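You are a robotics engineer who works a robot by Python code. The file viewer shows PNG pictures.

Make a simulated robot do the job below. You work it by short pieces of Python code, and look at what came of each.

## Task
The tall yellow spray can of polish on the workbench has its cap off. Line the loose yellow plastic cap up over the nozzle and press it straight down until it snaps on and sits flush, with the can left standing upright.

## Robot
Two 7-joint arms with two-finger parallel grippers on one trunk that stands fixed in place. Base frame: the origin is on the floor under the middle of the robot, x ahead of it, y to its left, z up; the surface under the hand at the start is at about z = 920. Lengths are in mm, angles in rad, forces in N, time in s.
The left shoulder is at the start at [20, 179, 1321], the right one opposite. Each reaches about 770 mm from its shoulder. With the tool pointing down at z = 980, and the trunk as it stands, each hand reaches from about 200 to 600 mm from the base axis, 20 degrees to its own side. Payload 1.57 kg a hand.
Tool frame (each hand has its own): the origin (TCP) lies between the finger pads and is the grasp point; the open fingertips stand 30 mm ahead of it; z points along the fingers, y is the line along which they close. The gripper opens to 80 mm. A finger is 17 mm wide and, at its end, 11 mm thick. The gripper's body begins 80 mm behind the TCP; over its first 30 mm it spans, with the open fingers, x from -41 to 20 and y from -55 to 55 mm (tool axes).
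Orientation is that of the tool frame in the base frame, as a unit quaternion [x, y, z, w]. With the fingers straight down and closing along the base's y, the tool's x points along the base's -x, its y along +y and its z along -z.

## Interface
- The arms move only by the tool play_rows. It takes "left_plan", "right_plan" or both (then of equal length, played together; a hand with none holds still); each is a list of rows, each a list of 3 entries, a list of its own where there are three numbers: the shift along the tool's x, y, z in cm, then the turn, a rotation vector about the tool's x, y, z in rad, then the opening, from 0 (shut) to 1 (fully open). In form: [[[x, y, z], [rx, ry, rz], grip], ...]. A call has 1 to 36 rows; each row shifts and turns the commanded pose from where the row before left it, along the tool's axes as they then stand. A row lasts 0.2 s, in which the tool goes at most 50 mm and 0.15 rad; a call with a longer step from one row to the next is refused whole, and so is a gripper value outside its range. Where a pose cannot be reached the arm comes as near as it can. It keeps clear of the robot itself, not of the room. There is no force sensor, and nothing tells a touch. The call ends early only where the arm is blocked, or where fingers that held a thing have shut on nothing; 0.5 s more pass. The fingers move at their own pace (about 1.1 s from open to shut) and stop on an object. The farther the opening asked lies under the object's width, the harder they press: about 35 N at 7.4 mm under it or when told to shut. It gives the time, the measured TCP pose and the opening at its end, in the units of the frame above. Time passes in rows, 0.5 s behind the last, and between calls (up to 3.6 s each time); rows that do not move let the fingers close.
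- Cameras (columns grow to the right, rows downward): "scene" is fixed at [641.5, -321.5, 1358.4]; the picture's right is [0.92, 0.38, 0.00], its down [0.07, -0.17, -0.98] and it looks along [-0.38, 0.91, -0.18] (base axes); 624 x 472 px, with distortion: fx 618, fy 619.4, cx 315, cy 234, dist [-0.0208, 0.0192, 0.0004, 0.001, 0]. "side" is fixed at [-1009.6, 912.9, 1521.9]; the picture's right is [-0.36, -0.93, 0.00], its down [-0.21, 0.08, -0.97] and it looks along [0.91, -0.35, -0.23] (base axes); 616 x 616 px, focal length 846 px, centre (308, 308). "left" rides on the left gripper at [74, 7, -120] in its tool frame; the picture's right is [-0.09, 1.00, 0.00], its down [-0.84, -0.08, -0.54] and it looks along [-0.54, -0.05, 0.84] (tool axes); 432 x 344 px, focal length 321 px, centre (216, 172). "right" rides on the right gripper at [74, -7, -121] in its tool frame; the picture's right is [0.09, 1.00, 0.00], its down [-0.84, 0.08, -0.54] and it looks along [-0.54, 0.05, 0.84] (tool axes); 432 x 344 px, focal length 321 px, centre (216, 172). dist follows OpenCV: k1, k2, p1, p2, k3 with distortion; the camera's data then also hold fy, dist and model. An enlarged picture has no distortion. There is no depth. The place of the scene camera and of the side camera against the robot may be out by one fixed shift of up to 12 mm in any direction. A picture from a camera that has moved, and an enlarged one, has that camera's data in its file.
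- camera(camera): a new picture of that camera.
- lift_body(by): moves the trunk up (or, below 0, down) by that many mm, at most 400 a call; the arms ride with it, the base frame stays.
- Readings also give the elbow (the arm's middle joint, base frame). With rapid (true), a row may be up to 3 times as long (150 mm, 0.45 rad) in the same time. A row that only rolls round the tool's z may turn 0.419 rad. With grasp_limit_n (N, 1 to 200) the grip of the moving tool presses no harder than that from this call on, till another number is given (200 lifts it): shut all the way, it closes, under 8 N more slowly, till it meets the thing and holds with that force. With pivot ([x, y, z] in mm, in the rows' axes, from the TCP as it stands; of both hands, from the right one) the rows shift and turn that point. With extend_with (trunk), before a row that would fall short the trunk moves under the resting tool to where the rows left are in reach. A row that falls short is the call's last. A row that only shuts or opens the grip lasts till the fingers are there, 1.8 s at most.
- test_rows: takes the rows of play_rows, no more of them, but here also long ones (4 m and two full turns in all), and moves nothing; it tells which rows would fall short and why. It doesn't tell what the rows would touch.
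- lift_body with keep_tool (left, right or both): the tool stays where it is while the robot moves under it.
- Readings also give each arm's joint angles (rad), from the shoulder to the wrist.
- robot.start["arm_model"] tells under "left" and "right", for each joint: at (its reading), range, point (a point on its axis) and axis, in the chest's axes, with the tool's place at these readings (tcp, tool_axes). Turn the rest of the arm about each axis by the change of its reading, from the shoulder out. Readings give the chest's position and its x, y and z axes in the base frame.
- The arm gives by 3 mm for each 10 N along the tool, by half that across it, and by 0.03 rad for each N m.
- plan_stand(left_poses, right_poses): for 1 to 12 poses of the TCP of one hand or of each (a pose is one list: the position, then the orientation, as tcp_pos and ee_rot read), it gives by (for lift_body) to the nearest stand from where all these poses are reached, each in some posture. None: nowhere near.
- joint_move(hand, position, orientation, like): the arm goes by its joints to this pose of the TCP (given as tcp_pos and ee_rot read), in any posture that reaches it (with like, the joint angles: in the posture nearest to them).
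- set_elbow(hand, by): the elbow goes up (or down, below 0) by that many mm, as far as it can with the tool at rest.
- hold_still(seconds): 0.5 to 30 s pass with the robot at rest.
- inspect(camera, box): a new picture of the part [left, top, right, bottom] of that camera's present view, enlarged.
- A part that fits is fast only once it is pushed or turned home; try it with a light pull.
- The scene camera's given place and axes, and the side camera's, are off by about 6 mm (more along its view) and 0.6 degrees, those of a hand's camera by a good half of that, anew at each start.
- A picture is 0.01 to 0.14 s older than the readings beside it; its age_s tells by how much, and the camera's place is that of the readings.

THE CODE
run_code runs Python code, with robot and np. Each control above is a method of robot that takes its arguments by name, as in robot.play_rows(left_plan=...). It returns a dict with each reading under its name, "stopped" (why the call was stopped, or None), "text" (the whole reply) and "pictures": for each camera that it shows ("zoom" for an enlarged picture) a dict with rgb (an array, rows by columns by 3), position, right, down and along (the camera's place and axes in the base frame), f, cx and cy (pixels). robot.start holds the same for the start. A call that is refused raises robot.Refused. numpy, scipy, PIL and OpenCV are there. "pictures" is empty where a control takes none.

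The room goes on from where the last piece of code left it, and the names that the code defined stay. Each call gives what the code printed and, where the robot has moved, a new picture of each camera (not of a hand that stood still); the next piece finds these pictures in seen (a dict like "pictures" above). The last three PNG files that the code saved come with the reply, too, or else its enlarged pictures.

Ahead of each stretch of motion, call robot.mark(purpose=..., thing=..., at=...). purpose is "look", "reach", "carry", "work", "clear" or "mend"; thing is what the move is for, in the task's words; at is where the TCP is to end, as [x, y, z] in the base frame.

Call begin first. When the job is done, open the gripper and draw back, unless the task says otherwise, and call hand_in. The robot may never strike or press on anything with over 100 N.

Request:
begin()

```text
The code runs in /workdir/runs/start0.
time: 0.0
left_tcp_pos: [293.4, 446.3, 1354.6]
left_ee_rot: [0.001, 1.0, 0.001, 0.0]
left_finger_gap: 79.9
left_joint angles: [2.073, -0.04, 1.285, 1.47, 1.075, 1.887, 1.555]
left_elbow: [273.0, 195.1, 1464.2]
right_tcp_pos: [396.1, 59.1, 1255.9]
right_ee_rot: [0.0, 1.0, 0.0, -0.001]
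right_finger_gap: 80.1
right_joint angles: [1.953, 0.124, -1.592, 1.377, -1.203, 1.669, -1.874]
right_elbow: [289.8, -185.8, 1430.2]
trunk travel left (down, up): [-374.0, 196.0]
chest position: [0.2, -0.0, 1321.4]
chest axes: [[1.0, 0.0, 0.0], [0.0, 1.0, 0.0], [0.0, 0.0, 1.0]]
at 0 s; pictures: scene, right, left, side
```

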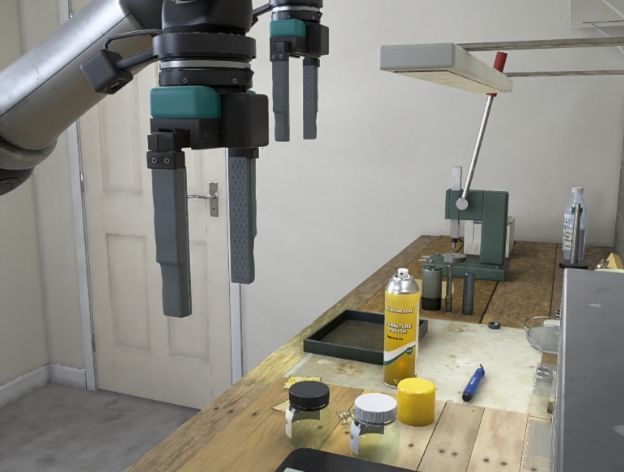

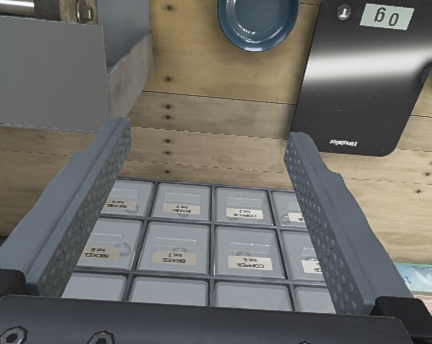

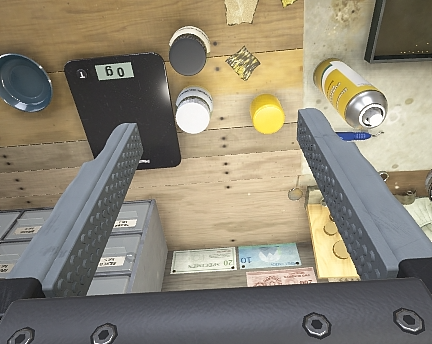

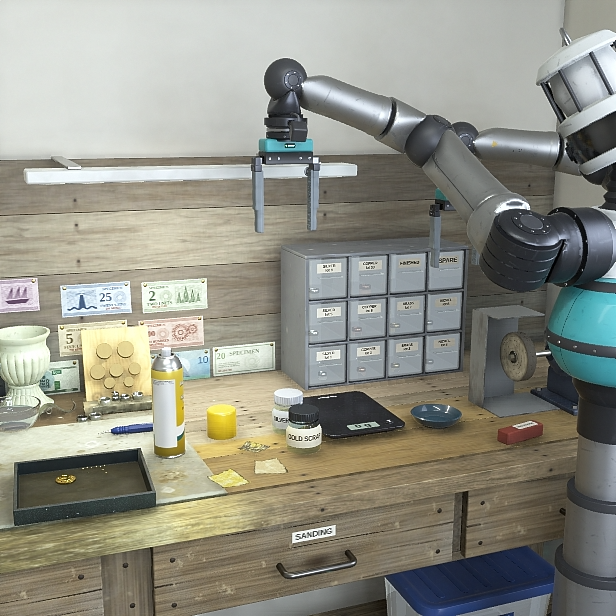

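```python
from PIL import Image
S=robot.start
print(S.keys())
for k,p in S['pictures'].items():
    print(k,{a:(np.round(b,4).tolist() if a!='rgb' and not isinstance(b,str) else None) for a,b in p.items()})
z1=robot.inspect(camera='scene',box=[350,255,470,440])['pictures']['zoom']
z2=robot.inspect(camera='side',box=[135,340,255,470])['pictures']['zoom']
z3=robot.inspect(camera='left',box=[235,45,405,155])['pictures']['zoom']
for z in (z1,z2,z3):
    print(z['rgb'].shape,{a:b for a,b in z.items() if a!='rgb'})
```

```text
dict_keys(['stopped', 'text', 'time', 'left_tcp_pos', 'left_ee_rot', 'left_finger_gap', 'left_joint angles', 'left_elbow', 'right_tcp_pos', 'right_ee_rot', 'right_finger_gap', 'right_joint angles', 'right_elbow', 'trunk travel left (down, up)', 'chest position', 'chest axes', 'pictures', 'arm_model'])
scene {'position': [641.5, -321.5, 1358.4], 'right': [0.9231, 0.3845, 0.0], 'down': [0.0693, -0.1665, -0.9836], 'along': [-0.3782, 0.908, -0.1803], 'f': 618.0, 'cx': 315.0, 'cy': 234.0, 'fy': 619.4, 'dist': [-0.0208, 0.0192, 0.0004, 0.001, 0.0], 'model': None, 'age_s': 0.017, 'rgb': None}
right {'position': [322.9, 51.4, 1375.6], 'right': [-0.0922, 0.9957, 0.0005], 'down': [0.8368, 0.0772, 0.5421], 'along': [0.5398, 0.0504, -0.8403], 'f': 321.1, 'cx': 216.0, 'cy': 172.0, 'age_s': 0.042, 'rgb': None}
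left {'position': [220.9, 451.3, 1475.8], 'right': [0.096, 0.9954, 0.0014], 'down': [0.8363, -0.0814, 0.5422], 'along': [0.5398, -0.0509, -0.8403], 'f': 321.1, 'cx': 216.0, 'cy': 172.0, 'age_s': 0.044, 'rgb': None}
side {'position': [-1009.6, 912.9, 1521.9], 'right': [-0.3582, -0.9336, 0.0], 'down': [-0.2104, 0.0807, -0.9743], 'along': [0.9096, -0.349, -0.2253], 'f': 846.2, 'cx': 308.0, 'cy': 308.0, 'age_s': 0.042, 'rgb': None}
(471, 624, 3) {'position': array([ 641.5, -321.5, 1358.4]), 'right': array([0.9231, 0.3845, 0.    ]), 'down': array([ 0.0693, -0.1665, -0.9836]), 'along': array([-0.3782,  0.908 , -0.1803]), 'f': 1574.2, 'cx': 69.7, 'cy': -53.5, 'age_s': 0.017}
(616, 616, 3) {'position': array([-1009.6,   912.9,  1521.9]), 'right': array([-0.3582, -0.9336,  0.    ]), 'down': array([-0.2104,  0.0807, -0.9743]), 'along': array([ 0.9096, -0.349 , -0.2253]), 'f': 4009.8, 'cx': 843.4, 'cy': -151.6, 'age_s': 0.042}
(344, 432, 3) {'position': array([ 220.9,  451.3, 1475.8]), 'right': array([0.096 , 0.9954, 0.0014]), 'down': array([ 0.8363, -0.0814,  0.5422]), 'along': array([ 0.5398, -0.0509, -0.8403]), 'f': 815.9, 'cx': -48.3, 'cy': 355.0, 'age_s': 0.044}
at 0 s; pictures: 002_zoom.png, 003_zoom.png, 004_zoom.png
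```

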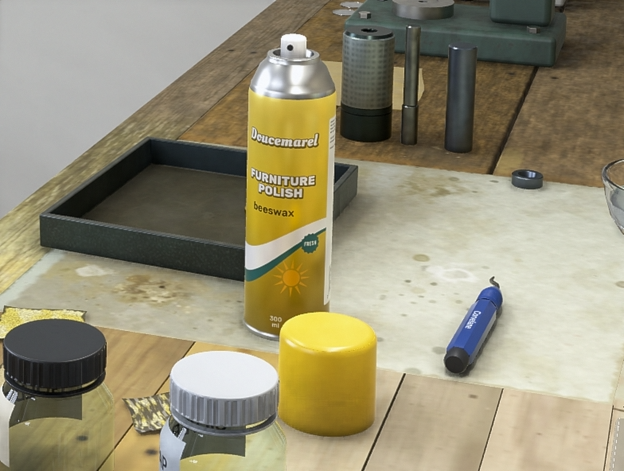

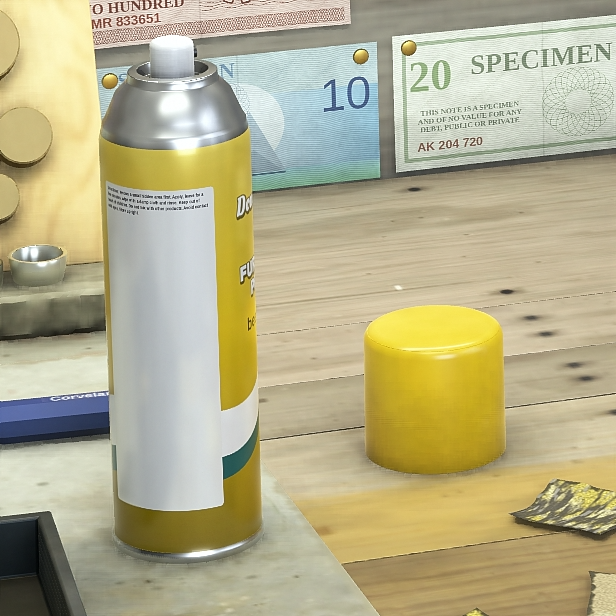

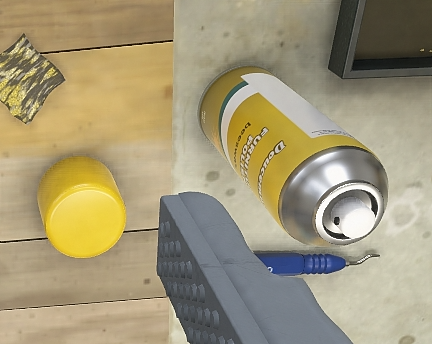

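```python
def ray(p,u,v):
    d=np.array(p['along'])+np.array(p['right'])*(u-p['cx'])/p['f']+np.array(p['down'])*(v-p['cy'])/p.get('fy',p['f'])
    return np.array(p['position'],float),d/np.linalg.norm(d)
def tri(rs):
    A=np.zeros((3,3));b=np.zeros(3)
    for o,d in rs:
        M=np.eye(3)-np.outer(d,d);A+=M;b+=M@o
    x=np.linalg.solve(A,b)
    return x,[round(float(np.linalg.norm(np.cross(x-o,d))),1) for o,d in rs]
def proj(p,X):
    d=np.array(X,float)-np.array(p['position'])
    z=d@np.array(p['along'])
    return np.stack([p['cx']+p['f']*(d@np.array(p['right']))/z,p['cy']+p.get('fy',p['f'])*(d@np.array(p['down']))/z],-1)
print('cap top',tri([ray(z1,328,331),ray(z2,433,328),ray(z3,85,222)]))
print('nozzle top',tri([ray(z1,293,37),ray(z2,171,41),ray(z3,358,220)]))
print('cap top',tri([ray(z1,328,331),ray(z2,433,328)]))
print('nozzle top',tri([ray(z1,293,37),ray(z2,171,41)]))
a1=robot.inspect(camera='scene',box=[362,258,442,318])['pictures']['zoom']
a2=robot.inspect(camera='side',box=[135,340,200,405])['pictures']['zoom']
a3=robot.inspect(camera='scene',box=[376,370,456,430])['pictures']['zoom']
```

```text
cap top (array([449.90403811, 522.44766905, 977.28449462]), [1.3, 4.7, 5.2])
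nozzle top (array([ 396.80206882,  632.47590422, 1120.29324968]), [1.5, 4.7, 5.9])
cap top (array([451.62839835, 525.03410691, 977.743591  ]), [2.0, 2.0])
nozzle top (array([ 397.57527897,  635.91535317, 1121.65270317]), [1.2, 1.2])
at 0 s; pictures: 005_zoom.png, 006_zoom.png, 007_zoom.png
```

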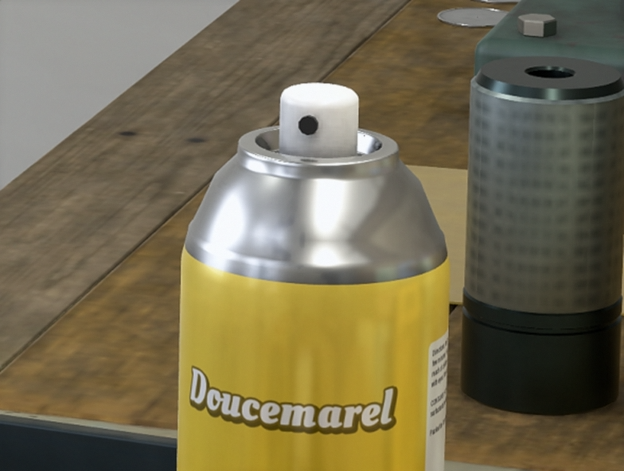

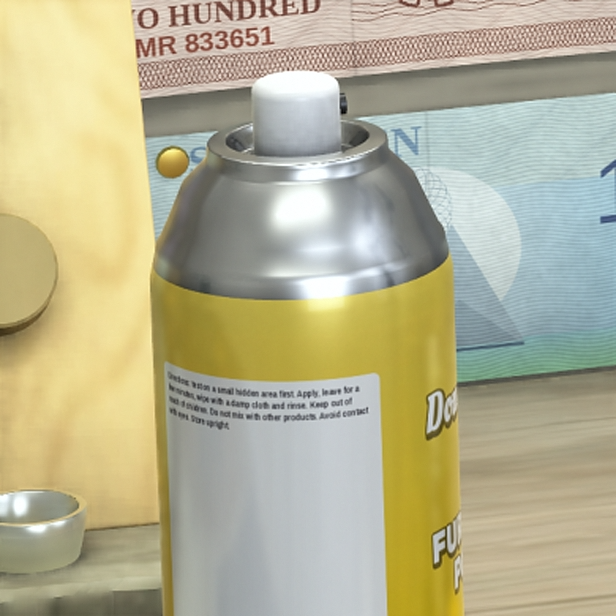

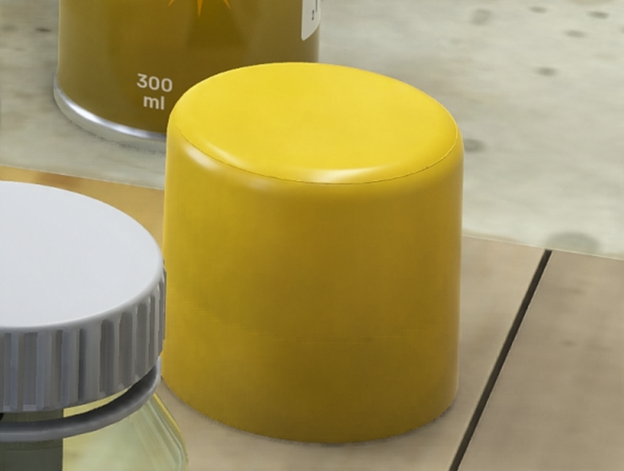

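```python
from scipy.spatial.transform import Rotation as Rot
from PIL import ImageDraw
P=S['pictures']
print('white jar',tri([ray(z1,224,373),ray(P['side'],288,393),ray(P['left'],192,116)]))
print('black jar',tri([ray(z1,54,340),ray(P['side'],304,409),ray(P['left'],187,57)]))
def mark_pts(p,pts,name,scale=2):
    im=Image.fromarray(p['rgb']).resize((p['rgb'].shape[1]*scale,p['rgb'].shape[0]*scale),Image.LANCZOS)
    d=ImageDraw.Draw(im)
    for X in pts:
        u,v=proj(p,X)*scale
        d.ellipse([u-1.5,v-1.5,u+1.5,v+1.5],fill=(255,0,0))
    im.save(name)
tcp=np.array(S['left_tcp_pos']);R=Rot.from_quat(S['left_ee_rot']).as_matrix()
def tips(tcp,R,g): return [tcp+R@np.array([x,s*(g/2+t),30]) for s in(-1,1) for x in(-8.5,8.5) for t in (0,11)]
f1=robot.inspect(camera='scene',box=[240,70,344,148])['pictures']['zoom']
f2=robot.inspect(camera='side',box=[235,140,339,244])['pictures']['zoom']
mark_pts(f1,tips(tcp,R,80),'f1.png');mark_pts(f2,tips(tcp,R,80),'f2.png');mark_pts(P['left'],tips(tcp,R,80),'f3.png')
```

```text
white jar (array([ 423.15177029,  398.94879872, 1001.91677808]), [3.3, 5.3, 7.1])
black jar (array([ 329.93334953,  402.78065609, 1002.58384234]), [2.1, 4.3, 4.0])
at 0 s; pictures: f1.png, f2.png, f3.png
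```

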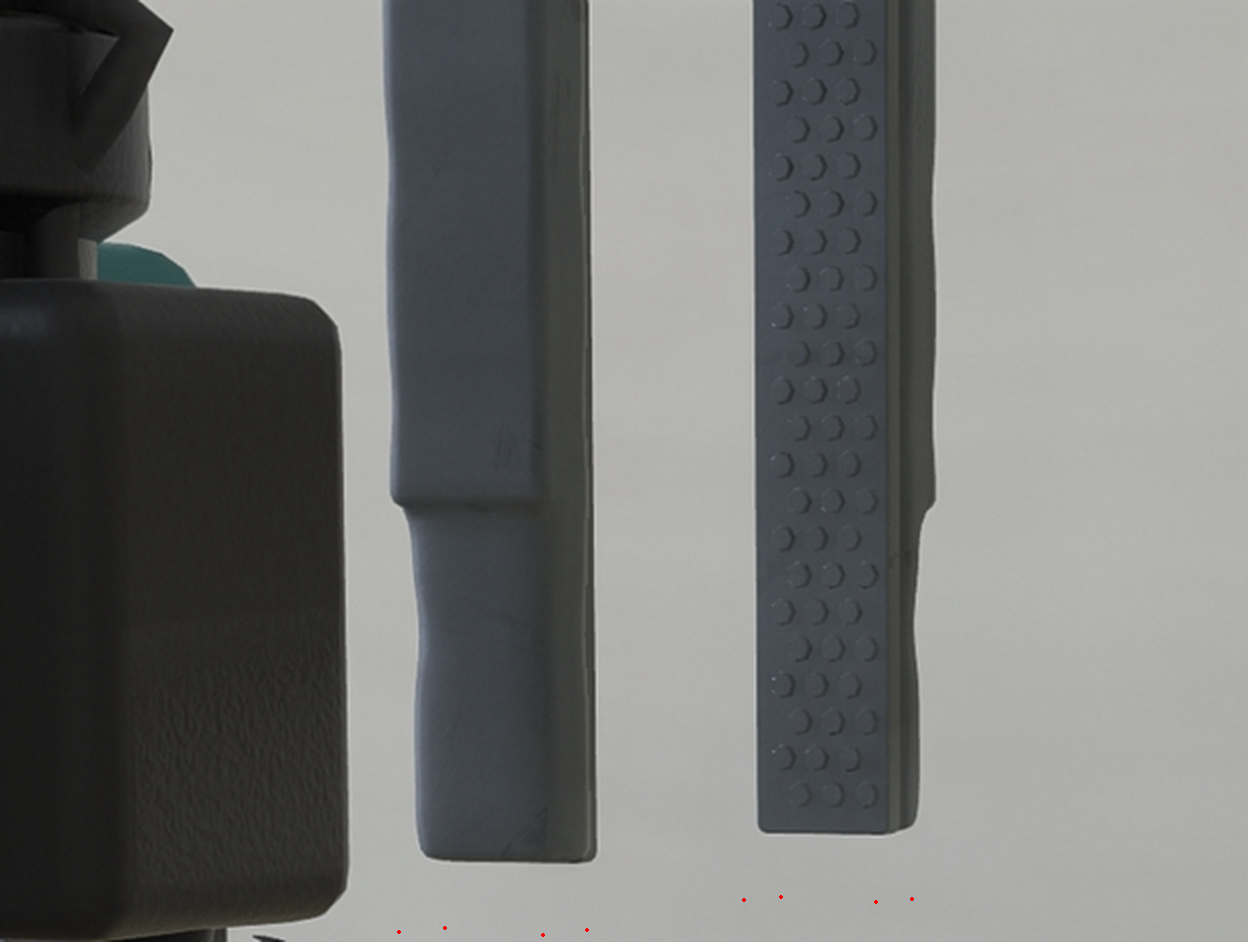

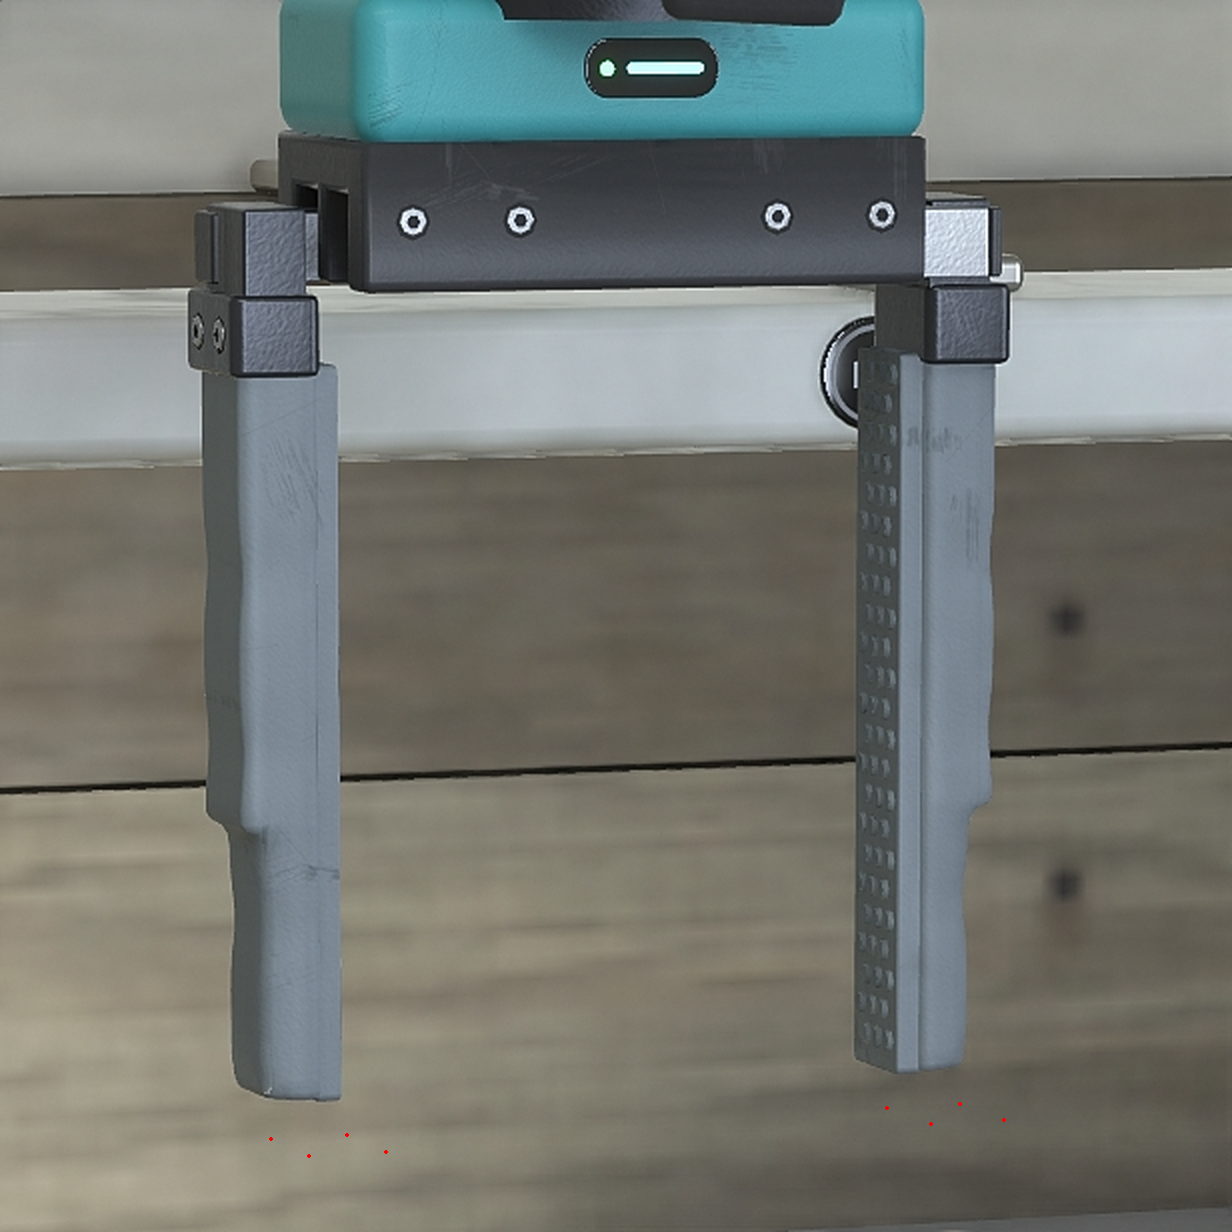

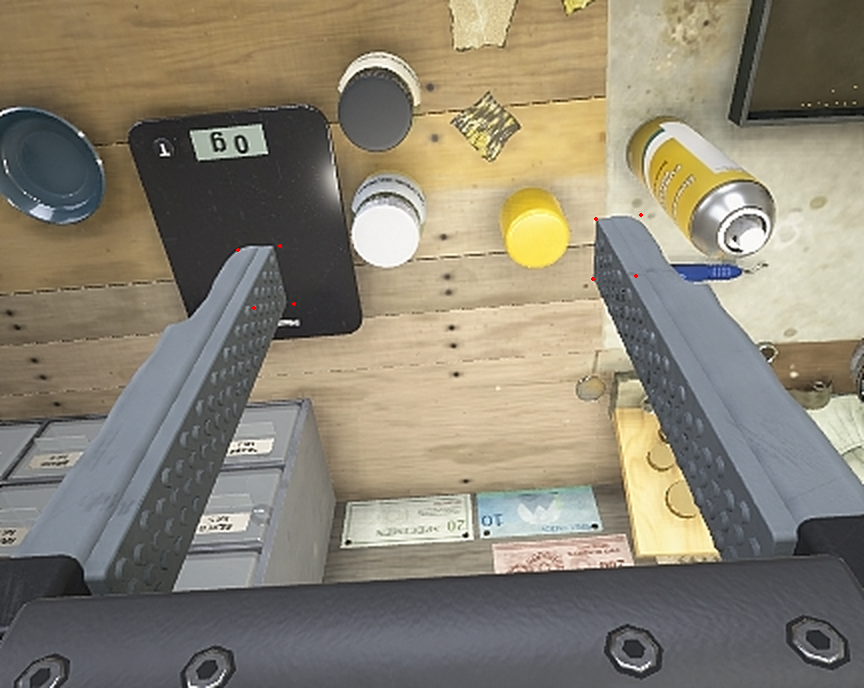

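```python
print('lamp near end',tri([ray(P['scene'],380,47),ray(P['side'],357,165)]))
print('lamp far end',tri([ray(P['scene'],512,80),ray(P['side'],24,169)]))
Rd=Rot.from_quat([0,1,0,0])
cmd={'p':np.array(S['left_tcp_pos'],float),'R':Rot.from_quat(S['left_ee_rot'])}
def rows_for(pts,grips,R_end=None,start=None):
    st=start or cmd
    p=st['p'].copy();R=st['R'];n=len(pts);rows=[]
    if np.isscalar(grips):grips=[grips]*n
    rv=((R.inv()*R_end).as_rotvec()/n) if R_end is not None else np.zeros(3)
    for q,g in zip(pts,grips):
        d=R.inv().apply(np.array(q,float)-p)
        rows.append([(d/10).tolist(),rv.tolist(),float(g)])
        p=np.array(q,float);R=R*Rot.from_rotvec(rv)
    return rows,{'p':p,'R':R}
def bez(ctrl,n,ease=True):
    ctrl=np.array(ctrl,float);t=np.linspace(0,1,400)[:,None]
    from math import comb
    k=len(ctrl)-1
    c=sum(comb(k,i)*(1-t)**(k-i)*t**i*ctrl[i] for i in range(k+1))
    s=np.r_[0,np.cumsum(np.linalg.norm(np.diff(c,axis=0),axis=1))];s/=s[-1]
    u=np.arange(1,n+1)/n
    if ease:u=0.35*u+0.65*(3*u**2-2*u**3)
    return [np.array([np.interp(x,s,c[:,j]) for j in range(3)]) for x in u]
pre=np.array([450,519.5,1020])
path=bez([cmd['p'],[330,470,1220],[450,519.5,1150],pre],12)
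allp=path+[[450,519.5,965],[450,519.5,1100],[440,540,1175],[397,630,1180],[397,630,1115]]
rows,_=rows_for(allp,1,Rd)
print([round(np.linalg.norm(r[0])*10) for r in rows])
print(robot.test_rows(left_plan=rows)['text'])
```

```text
lamp near end (array([ 469.87218189,  246.00489877, 1424.75877355]), [0.1, 0.1])
lamp far end (array([ 531.66430721,  842.03850494, 1427.77155772]), [0.4, 0.4])
[16, 25, 32, 37, 40, 42, 42, 40, 37, 32, 25, 16, 55, 135, 78, 100, 65]
left hand would fall short: row 13, 16, 17 (row 13: the arm is stretched; short by 9.0 mm and 0.0 rad; no clear posture reaches the last pose from here; it does with the tool turned by [0.524, 0.0, 0.0] rad about the base axes; with extend_with the robot looks for a place from which the rows are in reach)
at 0 s; pictures: scene, side
```

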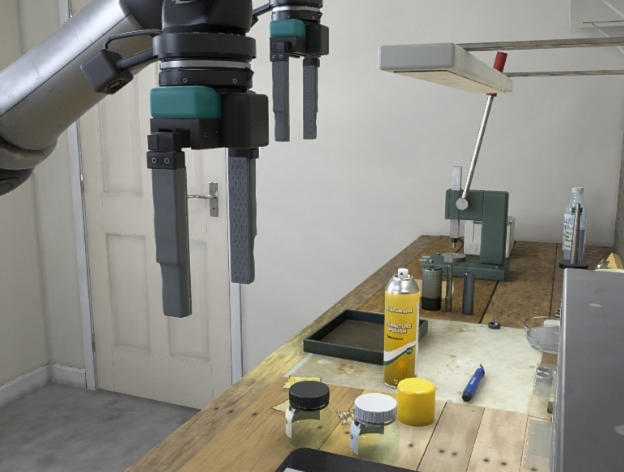

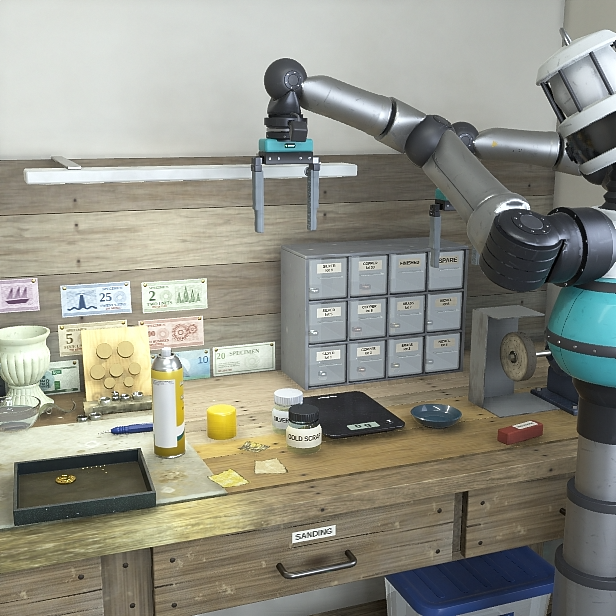

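```python
print(S['arm_model']['left'])
def Rtool(az,tilt):
    # fingers lean outward (towards azimuth az) by tilt from straight down; closing axis horizontal
    return Rot.from_euler('z',az,degrees=True)*Rot.from_euler('y',-tilt,degrees=True)*Rd
for tilt in (0,10,15,20,25,30,40):
    q1=Rtool(40,tilt).as_quat().tolist();q2=Rtool(50,tilt).as_quat().tolist()
    r=robot.plan_stand(left_poses=[[450,519.5,955]+q1,[450,519.5,1100]+q1,[397,630,1170]+q2,[397,630,1100]+q2])
    print(tilt,Rtool(40,tilt).apply([0,0,1]).round(2),r['text'])
```

```text
{'at': [2.07258, -0.04032, 1.28543, 1.47027, 1.07547, 1.88705, 1.55491], 'range': [[-1.15192, 2.96706], [-0.40143, 2.56563], [-2.56563, 2.56563], [0.03491, 2.51327], [-2.86234, 2.86234], [-2.00713, 2.00713], [-3.00197, 3.00197]], 'point': [[20.0, 113.2, 0.0], [20.0, 179.2, 0.0], [96.5, 175.7, 42.0], [272.2, 194.6, 147.5], [296.0, 272.5, 187.1], [293.6, 446.1, 244.2], [293.6, 446.2, 189.2]], 'axis': [[0.0, -1.0, 0.0], [-0.4811, 0.0, 0.8767], [-0.876, 0.0402, -0.4807], [-0.4715, -0.2813, 0.8358], [0.0132, -0.9499, -0.3123], [-0.9999, -0.0138, -0.0002], [-0.0001, -0.0013, 1.0]], 'slides': [False, False, False, False, False, False, False], 'tcp': [293.7, 446.4, 34.2], 'tool_axes': [[-1.0, 0.0021, -0.0001], [0.0021, 1.0, 0.0013], [0.0001, 0.0013, -1.0]]}
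0 [ 0.  0. -1.] by: None
10 [ 0.13  0.11 -0.98] by: None
15 [ 0.2   0.17 -0.97] by: None
20 [ 0.26  0.22 -0.94] by: 0.0
25 [ 0.32  0.27 -0.91] by: 0.0
30 [ 0.38  0.32 -0.87] by: -100.0
40 [ 0.49  0.41 -0.77] by: 0.0
at 0 s; pictures: scene, side
```

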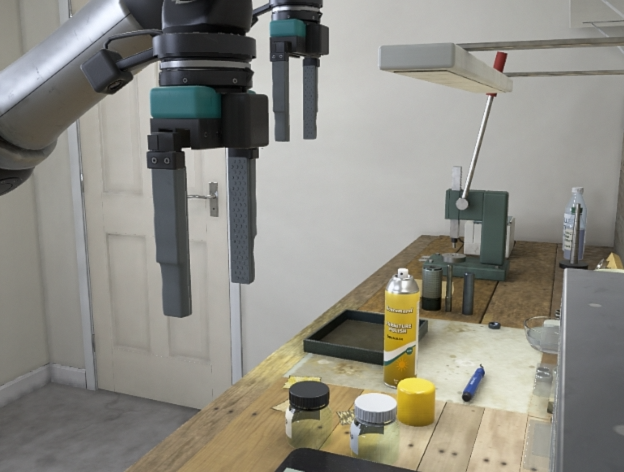

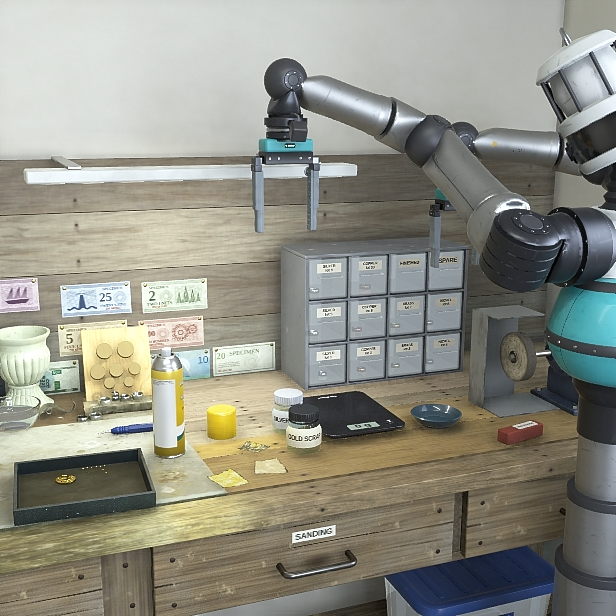

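```python
l1=robot.inspect(camera='scene',box=[365,10,535,130])['pictures']['zoom']
l2=robot.inspect(camera='side',box=[0,100,380,480])['pictures']['zoom']
```

```text
at 0 s; pictures: 020_zoom.png, 021_zoom.png
```

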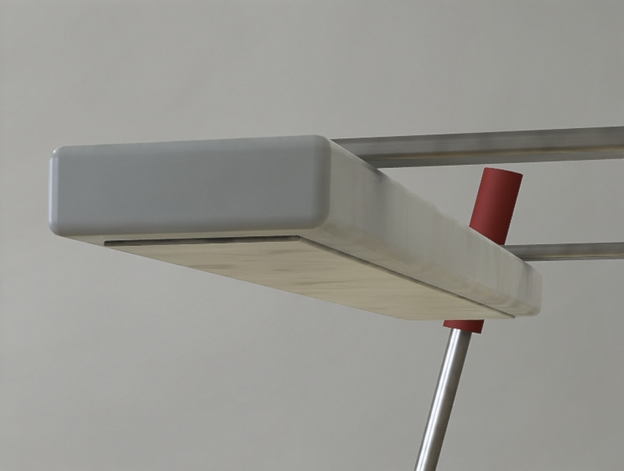

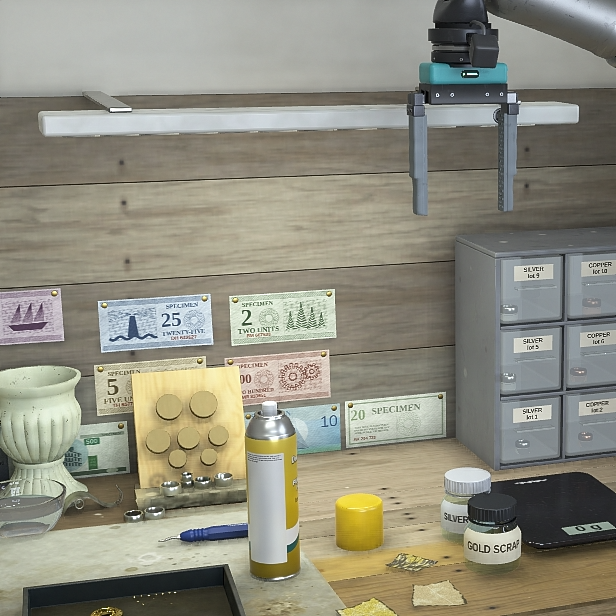

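```python
Rg=Rtool(12,30);Rc=Rtool(45,30)
capc=np.array([450.5,519.5,950.])
grasp=capc-Rg.apply([0,0,10]);pre=grasp-Rg.apply([0,0,65])
print(grasp,pre,'cam',grasp+Rg.apply([74,7,-120]))
path=bez([cmd['p'],[320,475,1250],pre-Rg.apply([0,0,110]),pre],11)
r1,s1=rows_for(path,1,Rg)
r2,s2=rows_for([grasp],1,None,s1)
over=np.array([397.5,630.5,1160])-Rc.apply([0,0,10])
r3,s3=rows_for([grasp+[0,0,100],grasp+[-5,10,200],over],1,Rc,s2)
r4,s4=rows_for([over-[0,0,70]],1,None,s3)
print([(round(np.linalg.norm(r[0])*10),round(np.linalg.norm(r[1]),3)) for r in r1])
print(robot.test_rows(left_plan=r1+r2+r3+r4)['text'])
```

```text
[445.609262   518.46044155 958.66025404] [ 413.81946497  511.70331159 1014.95190528] cam [ 322.77957447  499.50856966 1025.58330249]
[(17, np.float64(0.051)), (27, np.float64(0.051)), (34, np.float64(0.051)), (40, np.float64(0.051)), (43, np.float64(0.051)), (44, np.float64(0.051)), (43, np.float64(0.051)), (40, np.float64(0.051)), (34, np.float64(0.051)), (27, np.float64(0.051)), (17, np.float64(0.051))]
every row is in reach
at 0 s; pictures: scene, side
```

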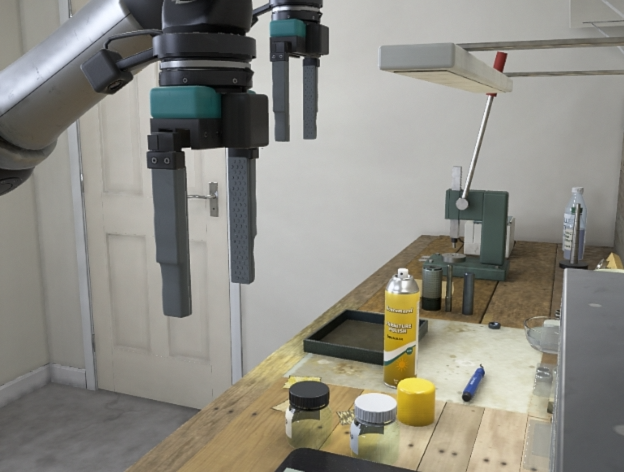

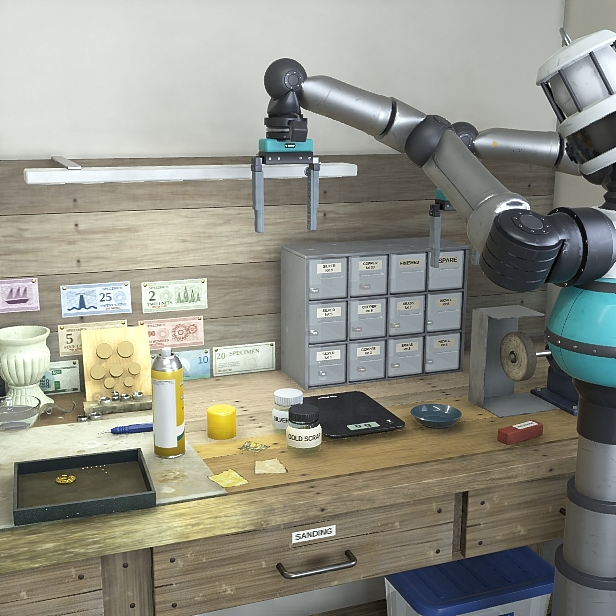

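```python
robot.mark(purpose='reach',thing='yellow plastic cap',at=grasp.tolist())
r=robot.play_rows(left_plan=r1);cmd=s1
print(r['text'])
g1=robot.inspect(camera='scene',box=[340,325,480,431])['pictures']['zoom']
g2=robot.inspect(camera='side',box=[170,345,274,449])['pictures']['zoom']
g3=robot.camera(camera='left')['pictures']['left']
tcp=np.array(r['left_tcp_pos']);R=Rot.from_quat(r['left_ee_rot']).as_matrix()
def circ(c,rad,n=24): return [np.array(c,float)+[rad*np.cos(a),rad*np.sin(a),0] for a in np.linspace(0,2*np.pi,n,endpoint=False)]
pts=tips(tcp,R,80)+circ([450.5,519.5,970],27)+circ([450.5,519.5,920],27)
mark_pts(g1,pts,'f1.png');mark_pts(g2,pts,'f2.png');mark_pts(g3,pts,'f3.png')
```

```text
time: 2.6
left_tcp_pos: [413.5, 511.2, 1015.0]
left_ee_rot: [-0.101, 0.96, 0.026, 0.259]
left_finger_gap: 79.9
left_joint angles: [1.58, 0.141, 2.014, 1.531, 2.126, 1.134, 1.431]
left_elbow: [302.3, 246.2, 1313.1]
right_tcp_pos: [396.2, 59.2, 1256.0]
right_ee_rot: [0.0, 1.0, 0.0, -0.001]
right_finger_gap: 80.1
right_joint angles: [1.953, 0.126, -1.592, 1.379, -1.203, 1.667, -1.874]
right_elbow: [294.6, -188.1, 1429.0]
left joints allow a turn about the tool's z of: [5.061, -1.745]
trunk travel left (down, up): [-374.0, 196.0]
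chest position: [0.3, 0.1, 1321.7]
chest axes: [[1.0, 0.0, 0.0], [0.0, 1.0, -0.0001], [0.0, 0.0001, 1.0]]
at 3 s; pictures: scene, left, side, f1.png, f2.png, f3.png
```

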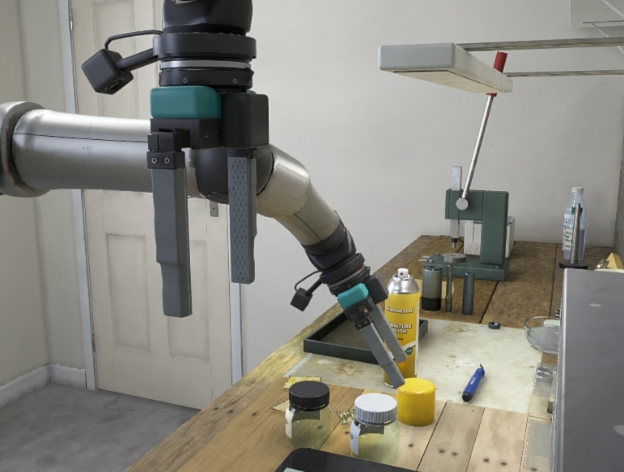

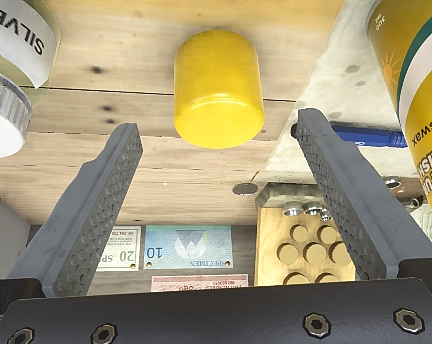

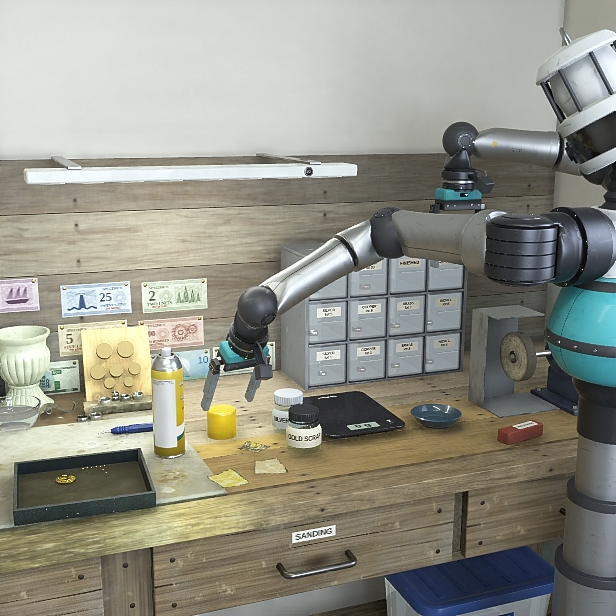

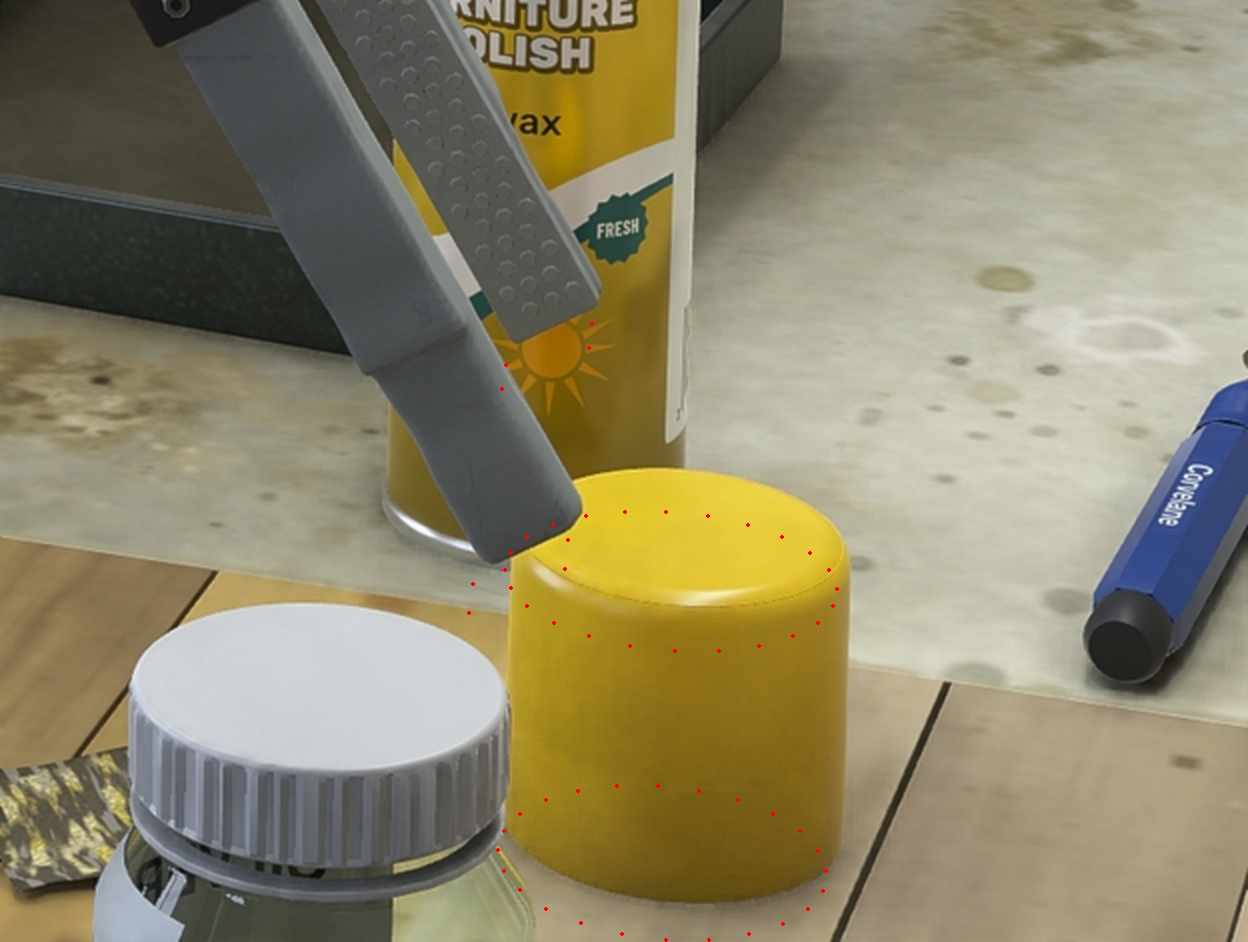

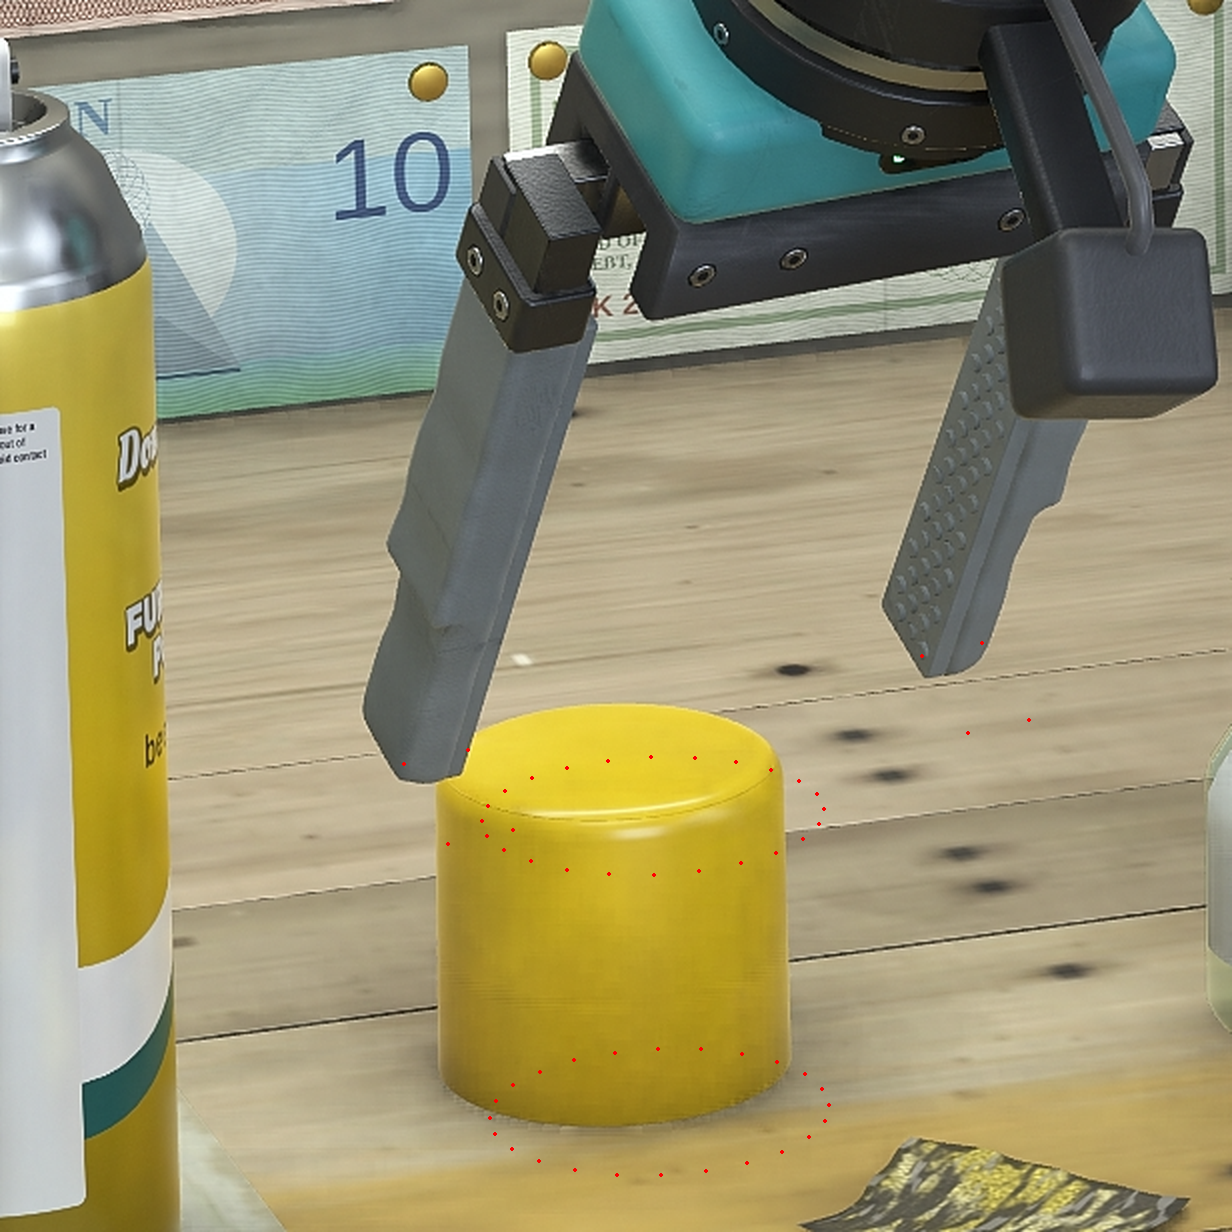

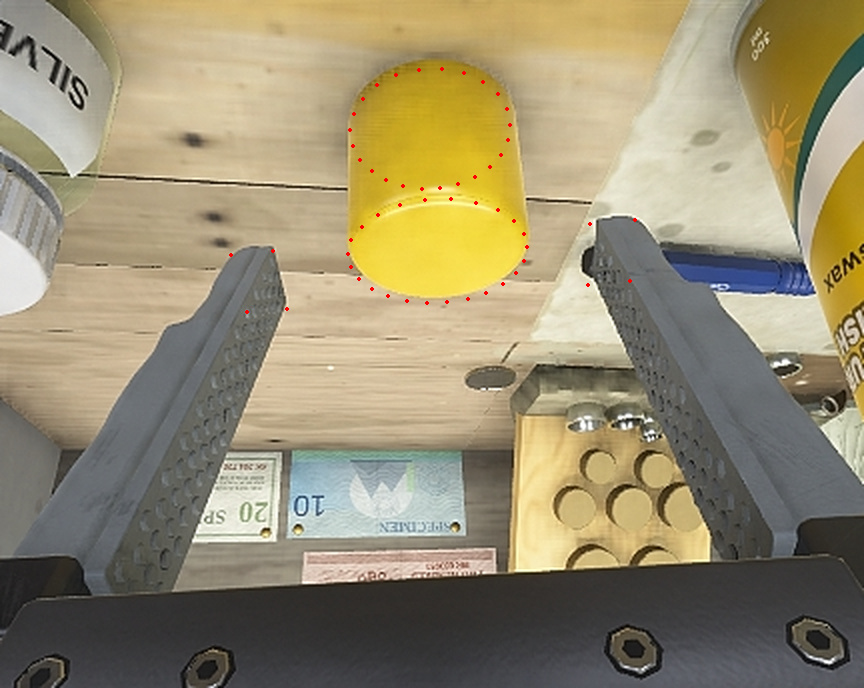

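```python
capc=np.array([450.0,520.2,950.])
grasp=capc-Rg.apply([0,0,10])
robot.mark(purpose='reach',thing='yellow plastic cap',at=grasp.tolist())
rows,s=rows_for(bez([cmd['p'],grasp],4),1)
rows+= [[[0,0,0],[0,0,0],0.0]]
r=robot.play_rows(left_plan=rows);cmd=s
print(r['text']); rG=r
h1=robot.inspect(camera='scene',box=[360,352,464,430])['pictures']['zoom']
h2=robot.inspect(camera='side',box=[170,345,274,449])['pictures']['zoom']
h3=robot.camera(camera='left')['pictures']['left']
```

```text
time: 4.9
left_tcp_pos: [445.0, 519.1, 958.1]
left_ee_rot: [-0.101, 0.96, 0.026, 0.258]
left_finger_gap: 55.4
left_joint angles: [1.435, 0.211, 2.087, 1.248, 2.157, 0.997, 1.541]
left_elbow: [296.1, 267.2, 1269.1]
right_tcp_pos: [396.1, 59.1, 1255.9]
right_ee_rot: [0.0, 1.0, 0.0, -0.001]
right_finger_gap: 80.1
right_joint angles: [1.953, 0.124, -1.593, 1.379, -1.203, 1.667, -1.874]
right_elbow: [294.6, -188.1, 1429.0]
left joints allow a turn about the tool's z of: [5.061, -1.571]
trunk travel left (down, up): [-374.0, 196.0]
chest position: [0.2, -0.0, 1321.7]
chest axes: [[1.0, 0.0, 0.0], [0.0, 1.0, 0.0], [0.0, 0.0, 1.0]]
at 5 s; pictures: scene, left, side, 030_zoom.png, 031_zoom.png
```

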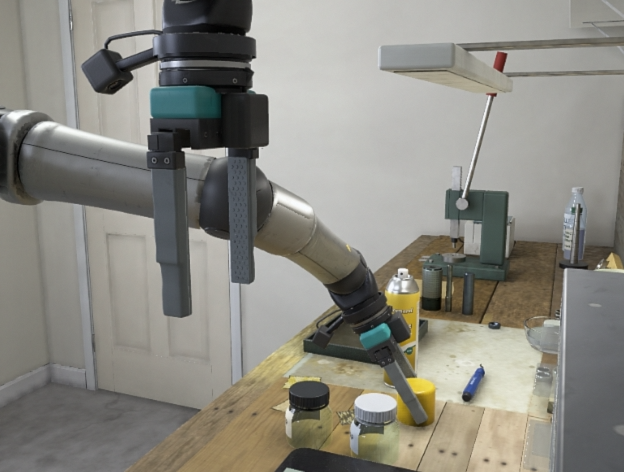

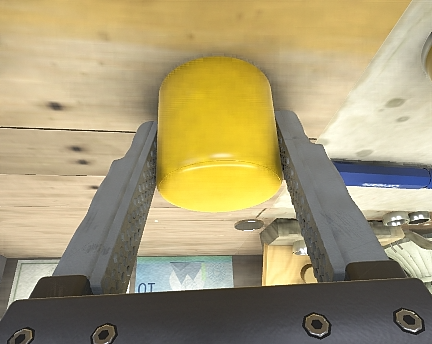

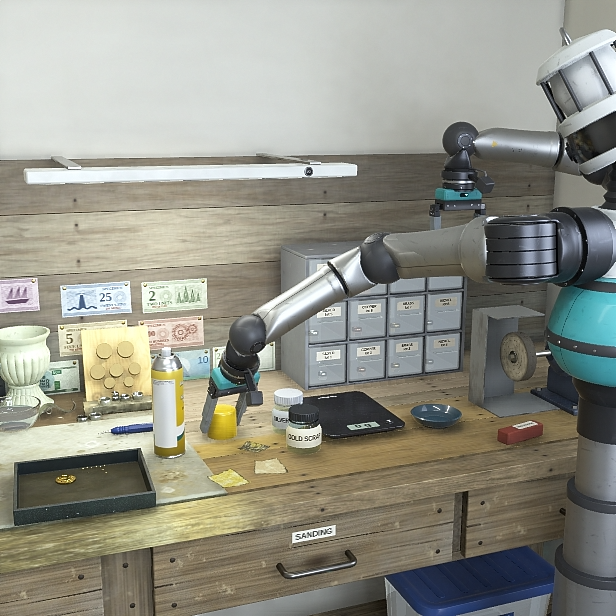

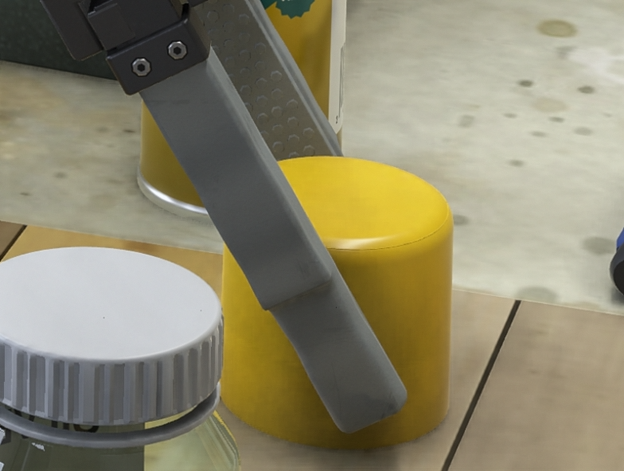

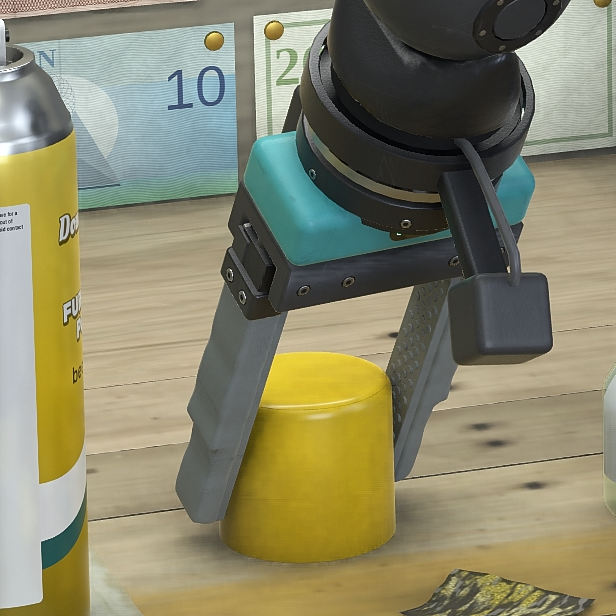

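```python
off=np.array([1.6,5.3,8.0])
print('shoulder',tri([ray(a1,315,252),ray(a2,301.5,262)])[0]-off)
print('rim',tri([ray(a1,318,145),ray(a2,297,141)])[0]-off)
print('nozzle',tri([ray(a1,319,92),ray(a2,296,82)])[0]-off)
can=np.array([396.2,630.5])
Rc=Rtool(40,30)
over=np.r_[can,1157]-Rc.apply([0,0,10])
path=bez([cmd['p'],cmd['p']+[0,-5,150],cmd['p']+[-10,10,235],over+[5,-20,30],over],11)
rows,s=rows_for(path,0,Rc)
hand=[[x,y,z] for x in(-41,0,20) for y in(-55,0,55) for z in(-80,-110)]+[[x,y,z] for x in(-9,9) for y in(-43,43) for z in(30,0,-40)]+[[74+a,7+b,-125+c] for a in(-20,20) for b in(-20,20) for c in(-20,20)]
hand+= [Rg.inv().apply(q-grasp) for q in circ(capc-[0,0,30],28)]
p=cmd['p'].copy();R=cmd['R']
for row in rows:
    p=p+R.apply(np.array(row[0])*10);R=R*Rot.from_rotvec(row[1])
    W=p+R.apply(np.array(hand))
    d=np.hypot(np.maximum(np.linalg.norm(W[:,:2]-can,axis=1)-28,0),np.maximum(W[:,2]-1114,0))
    print(p.round(),round(np.linalg.norm(row[0])*10),d.min().round())
print(robot.test_rows(left_plan=rows)['text'])
```

```text
shoulder [ 396.43536083  630.56509838 1079.25052729]
rim [ 396.45932264  630.54162813 1102.36432685]
nozzle [ 396.37095887  630.36669126 1113.67830128]
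[445. 519. 973.] 14 37.0
[445. 518. 995.] 22 39.0
[ 444.  519. 1023.] 28 39.0
[ 443.  520. 1056.] 33 48.0
[ 440.  525. 1091.] 35 43.0
[ 435.  534. 1125.] 36 33.0
[ 426.  550. 1156.] 35 18.0
[ 415.  573. 1175.] 32 23.0
[ 404.  598. 1181.] 28 28.0
[ 396.  617. 1175.] 22 22.0
[ 392.  627. 1166.] 14 13.0
every row is in reach
at 5 s; pictures: scene, side
```

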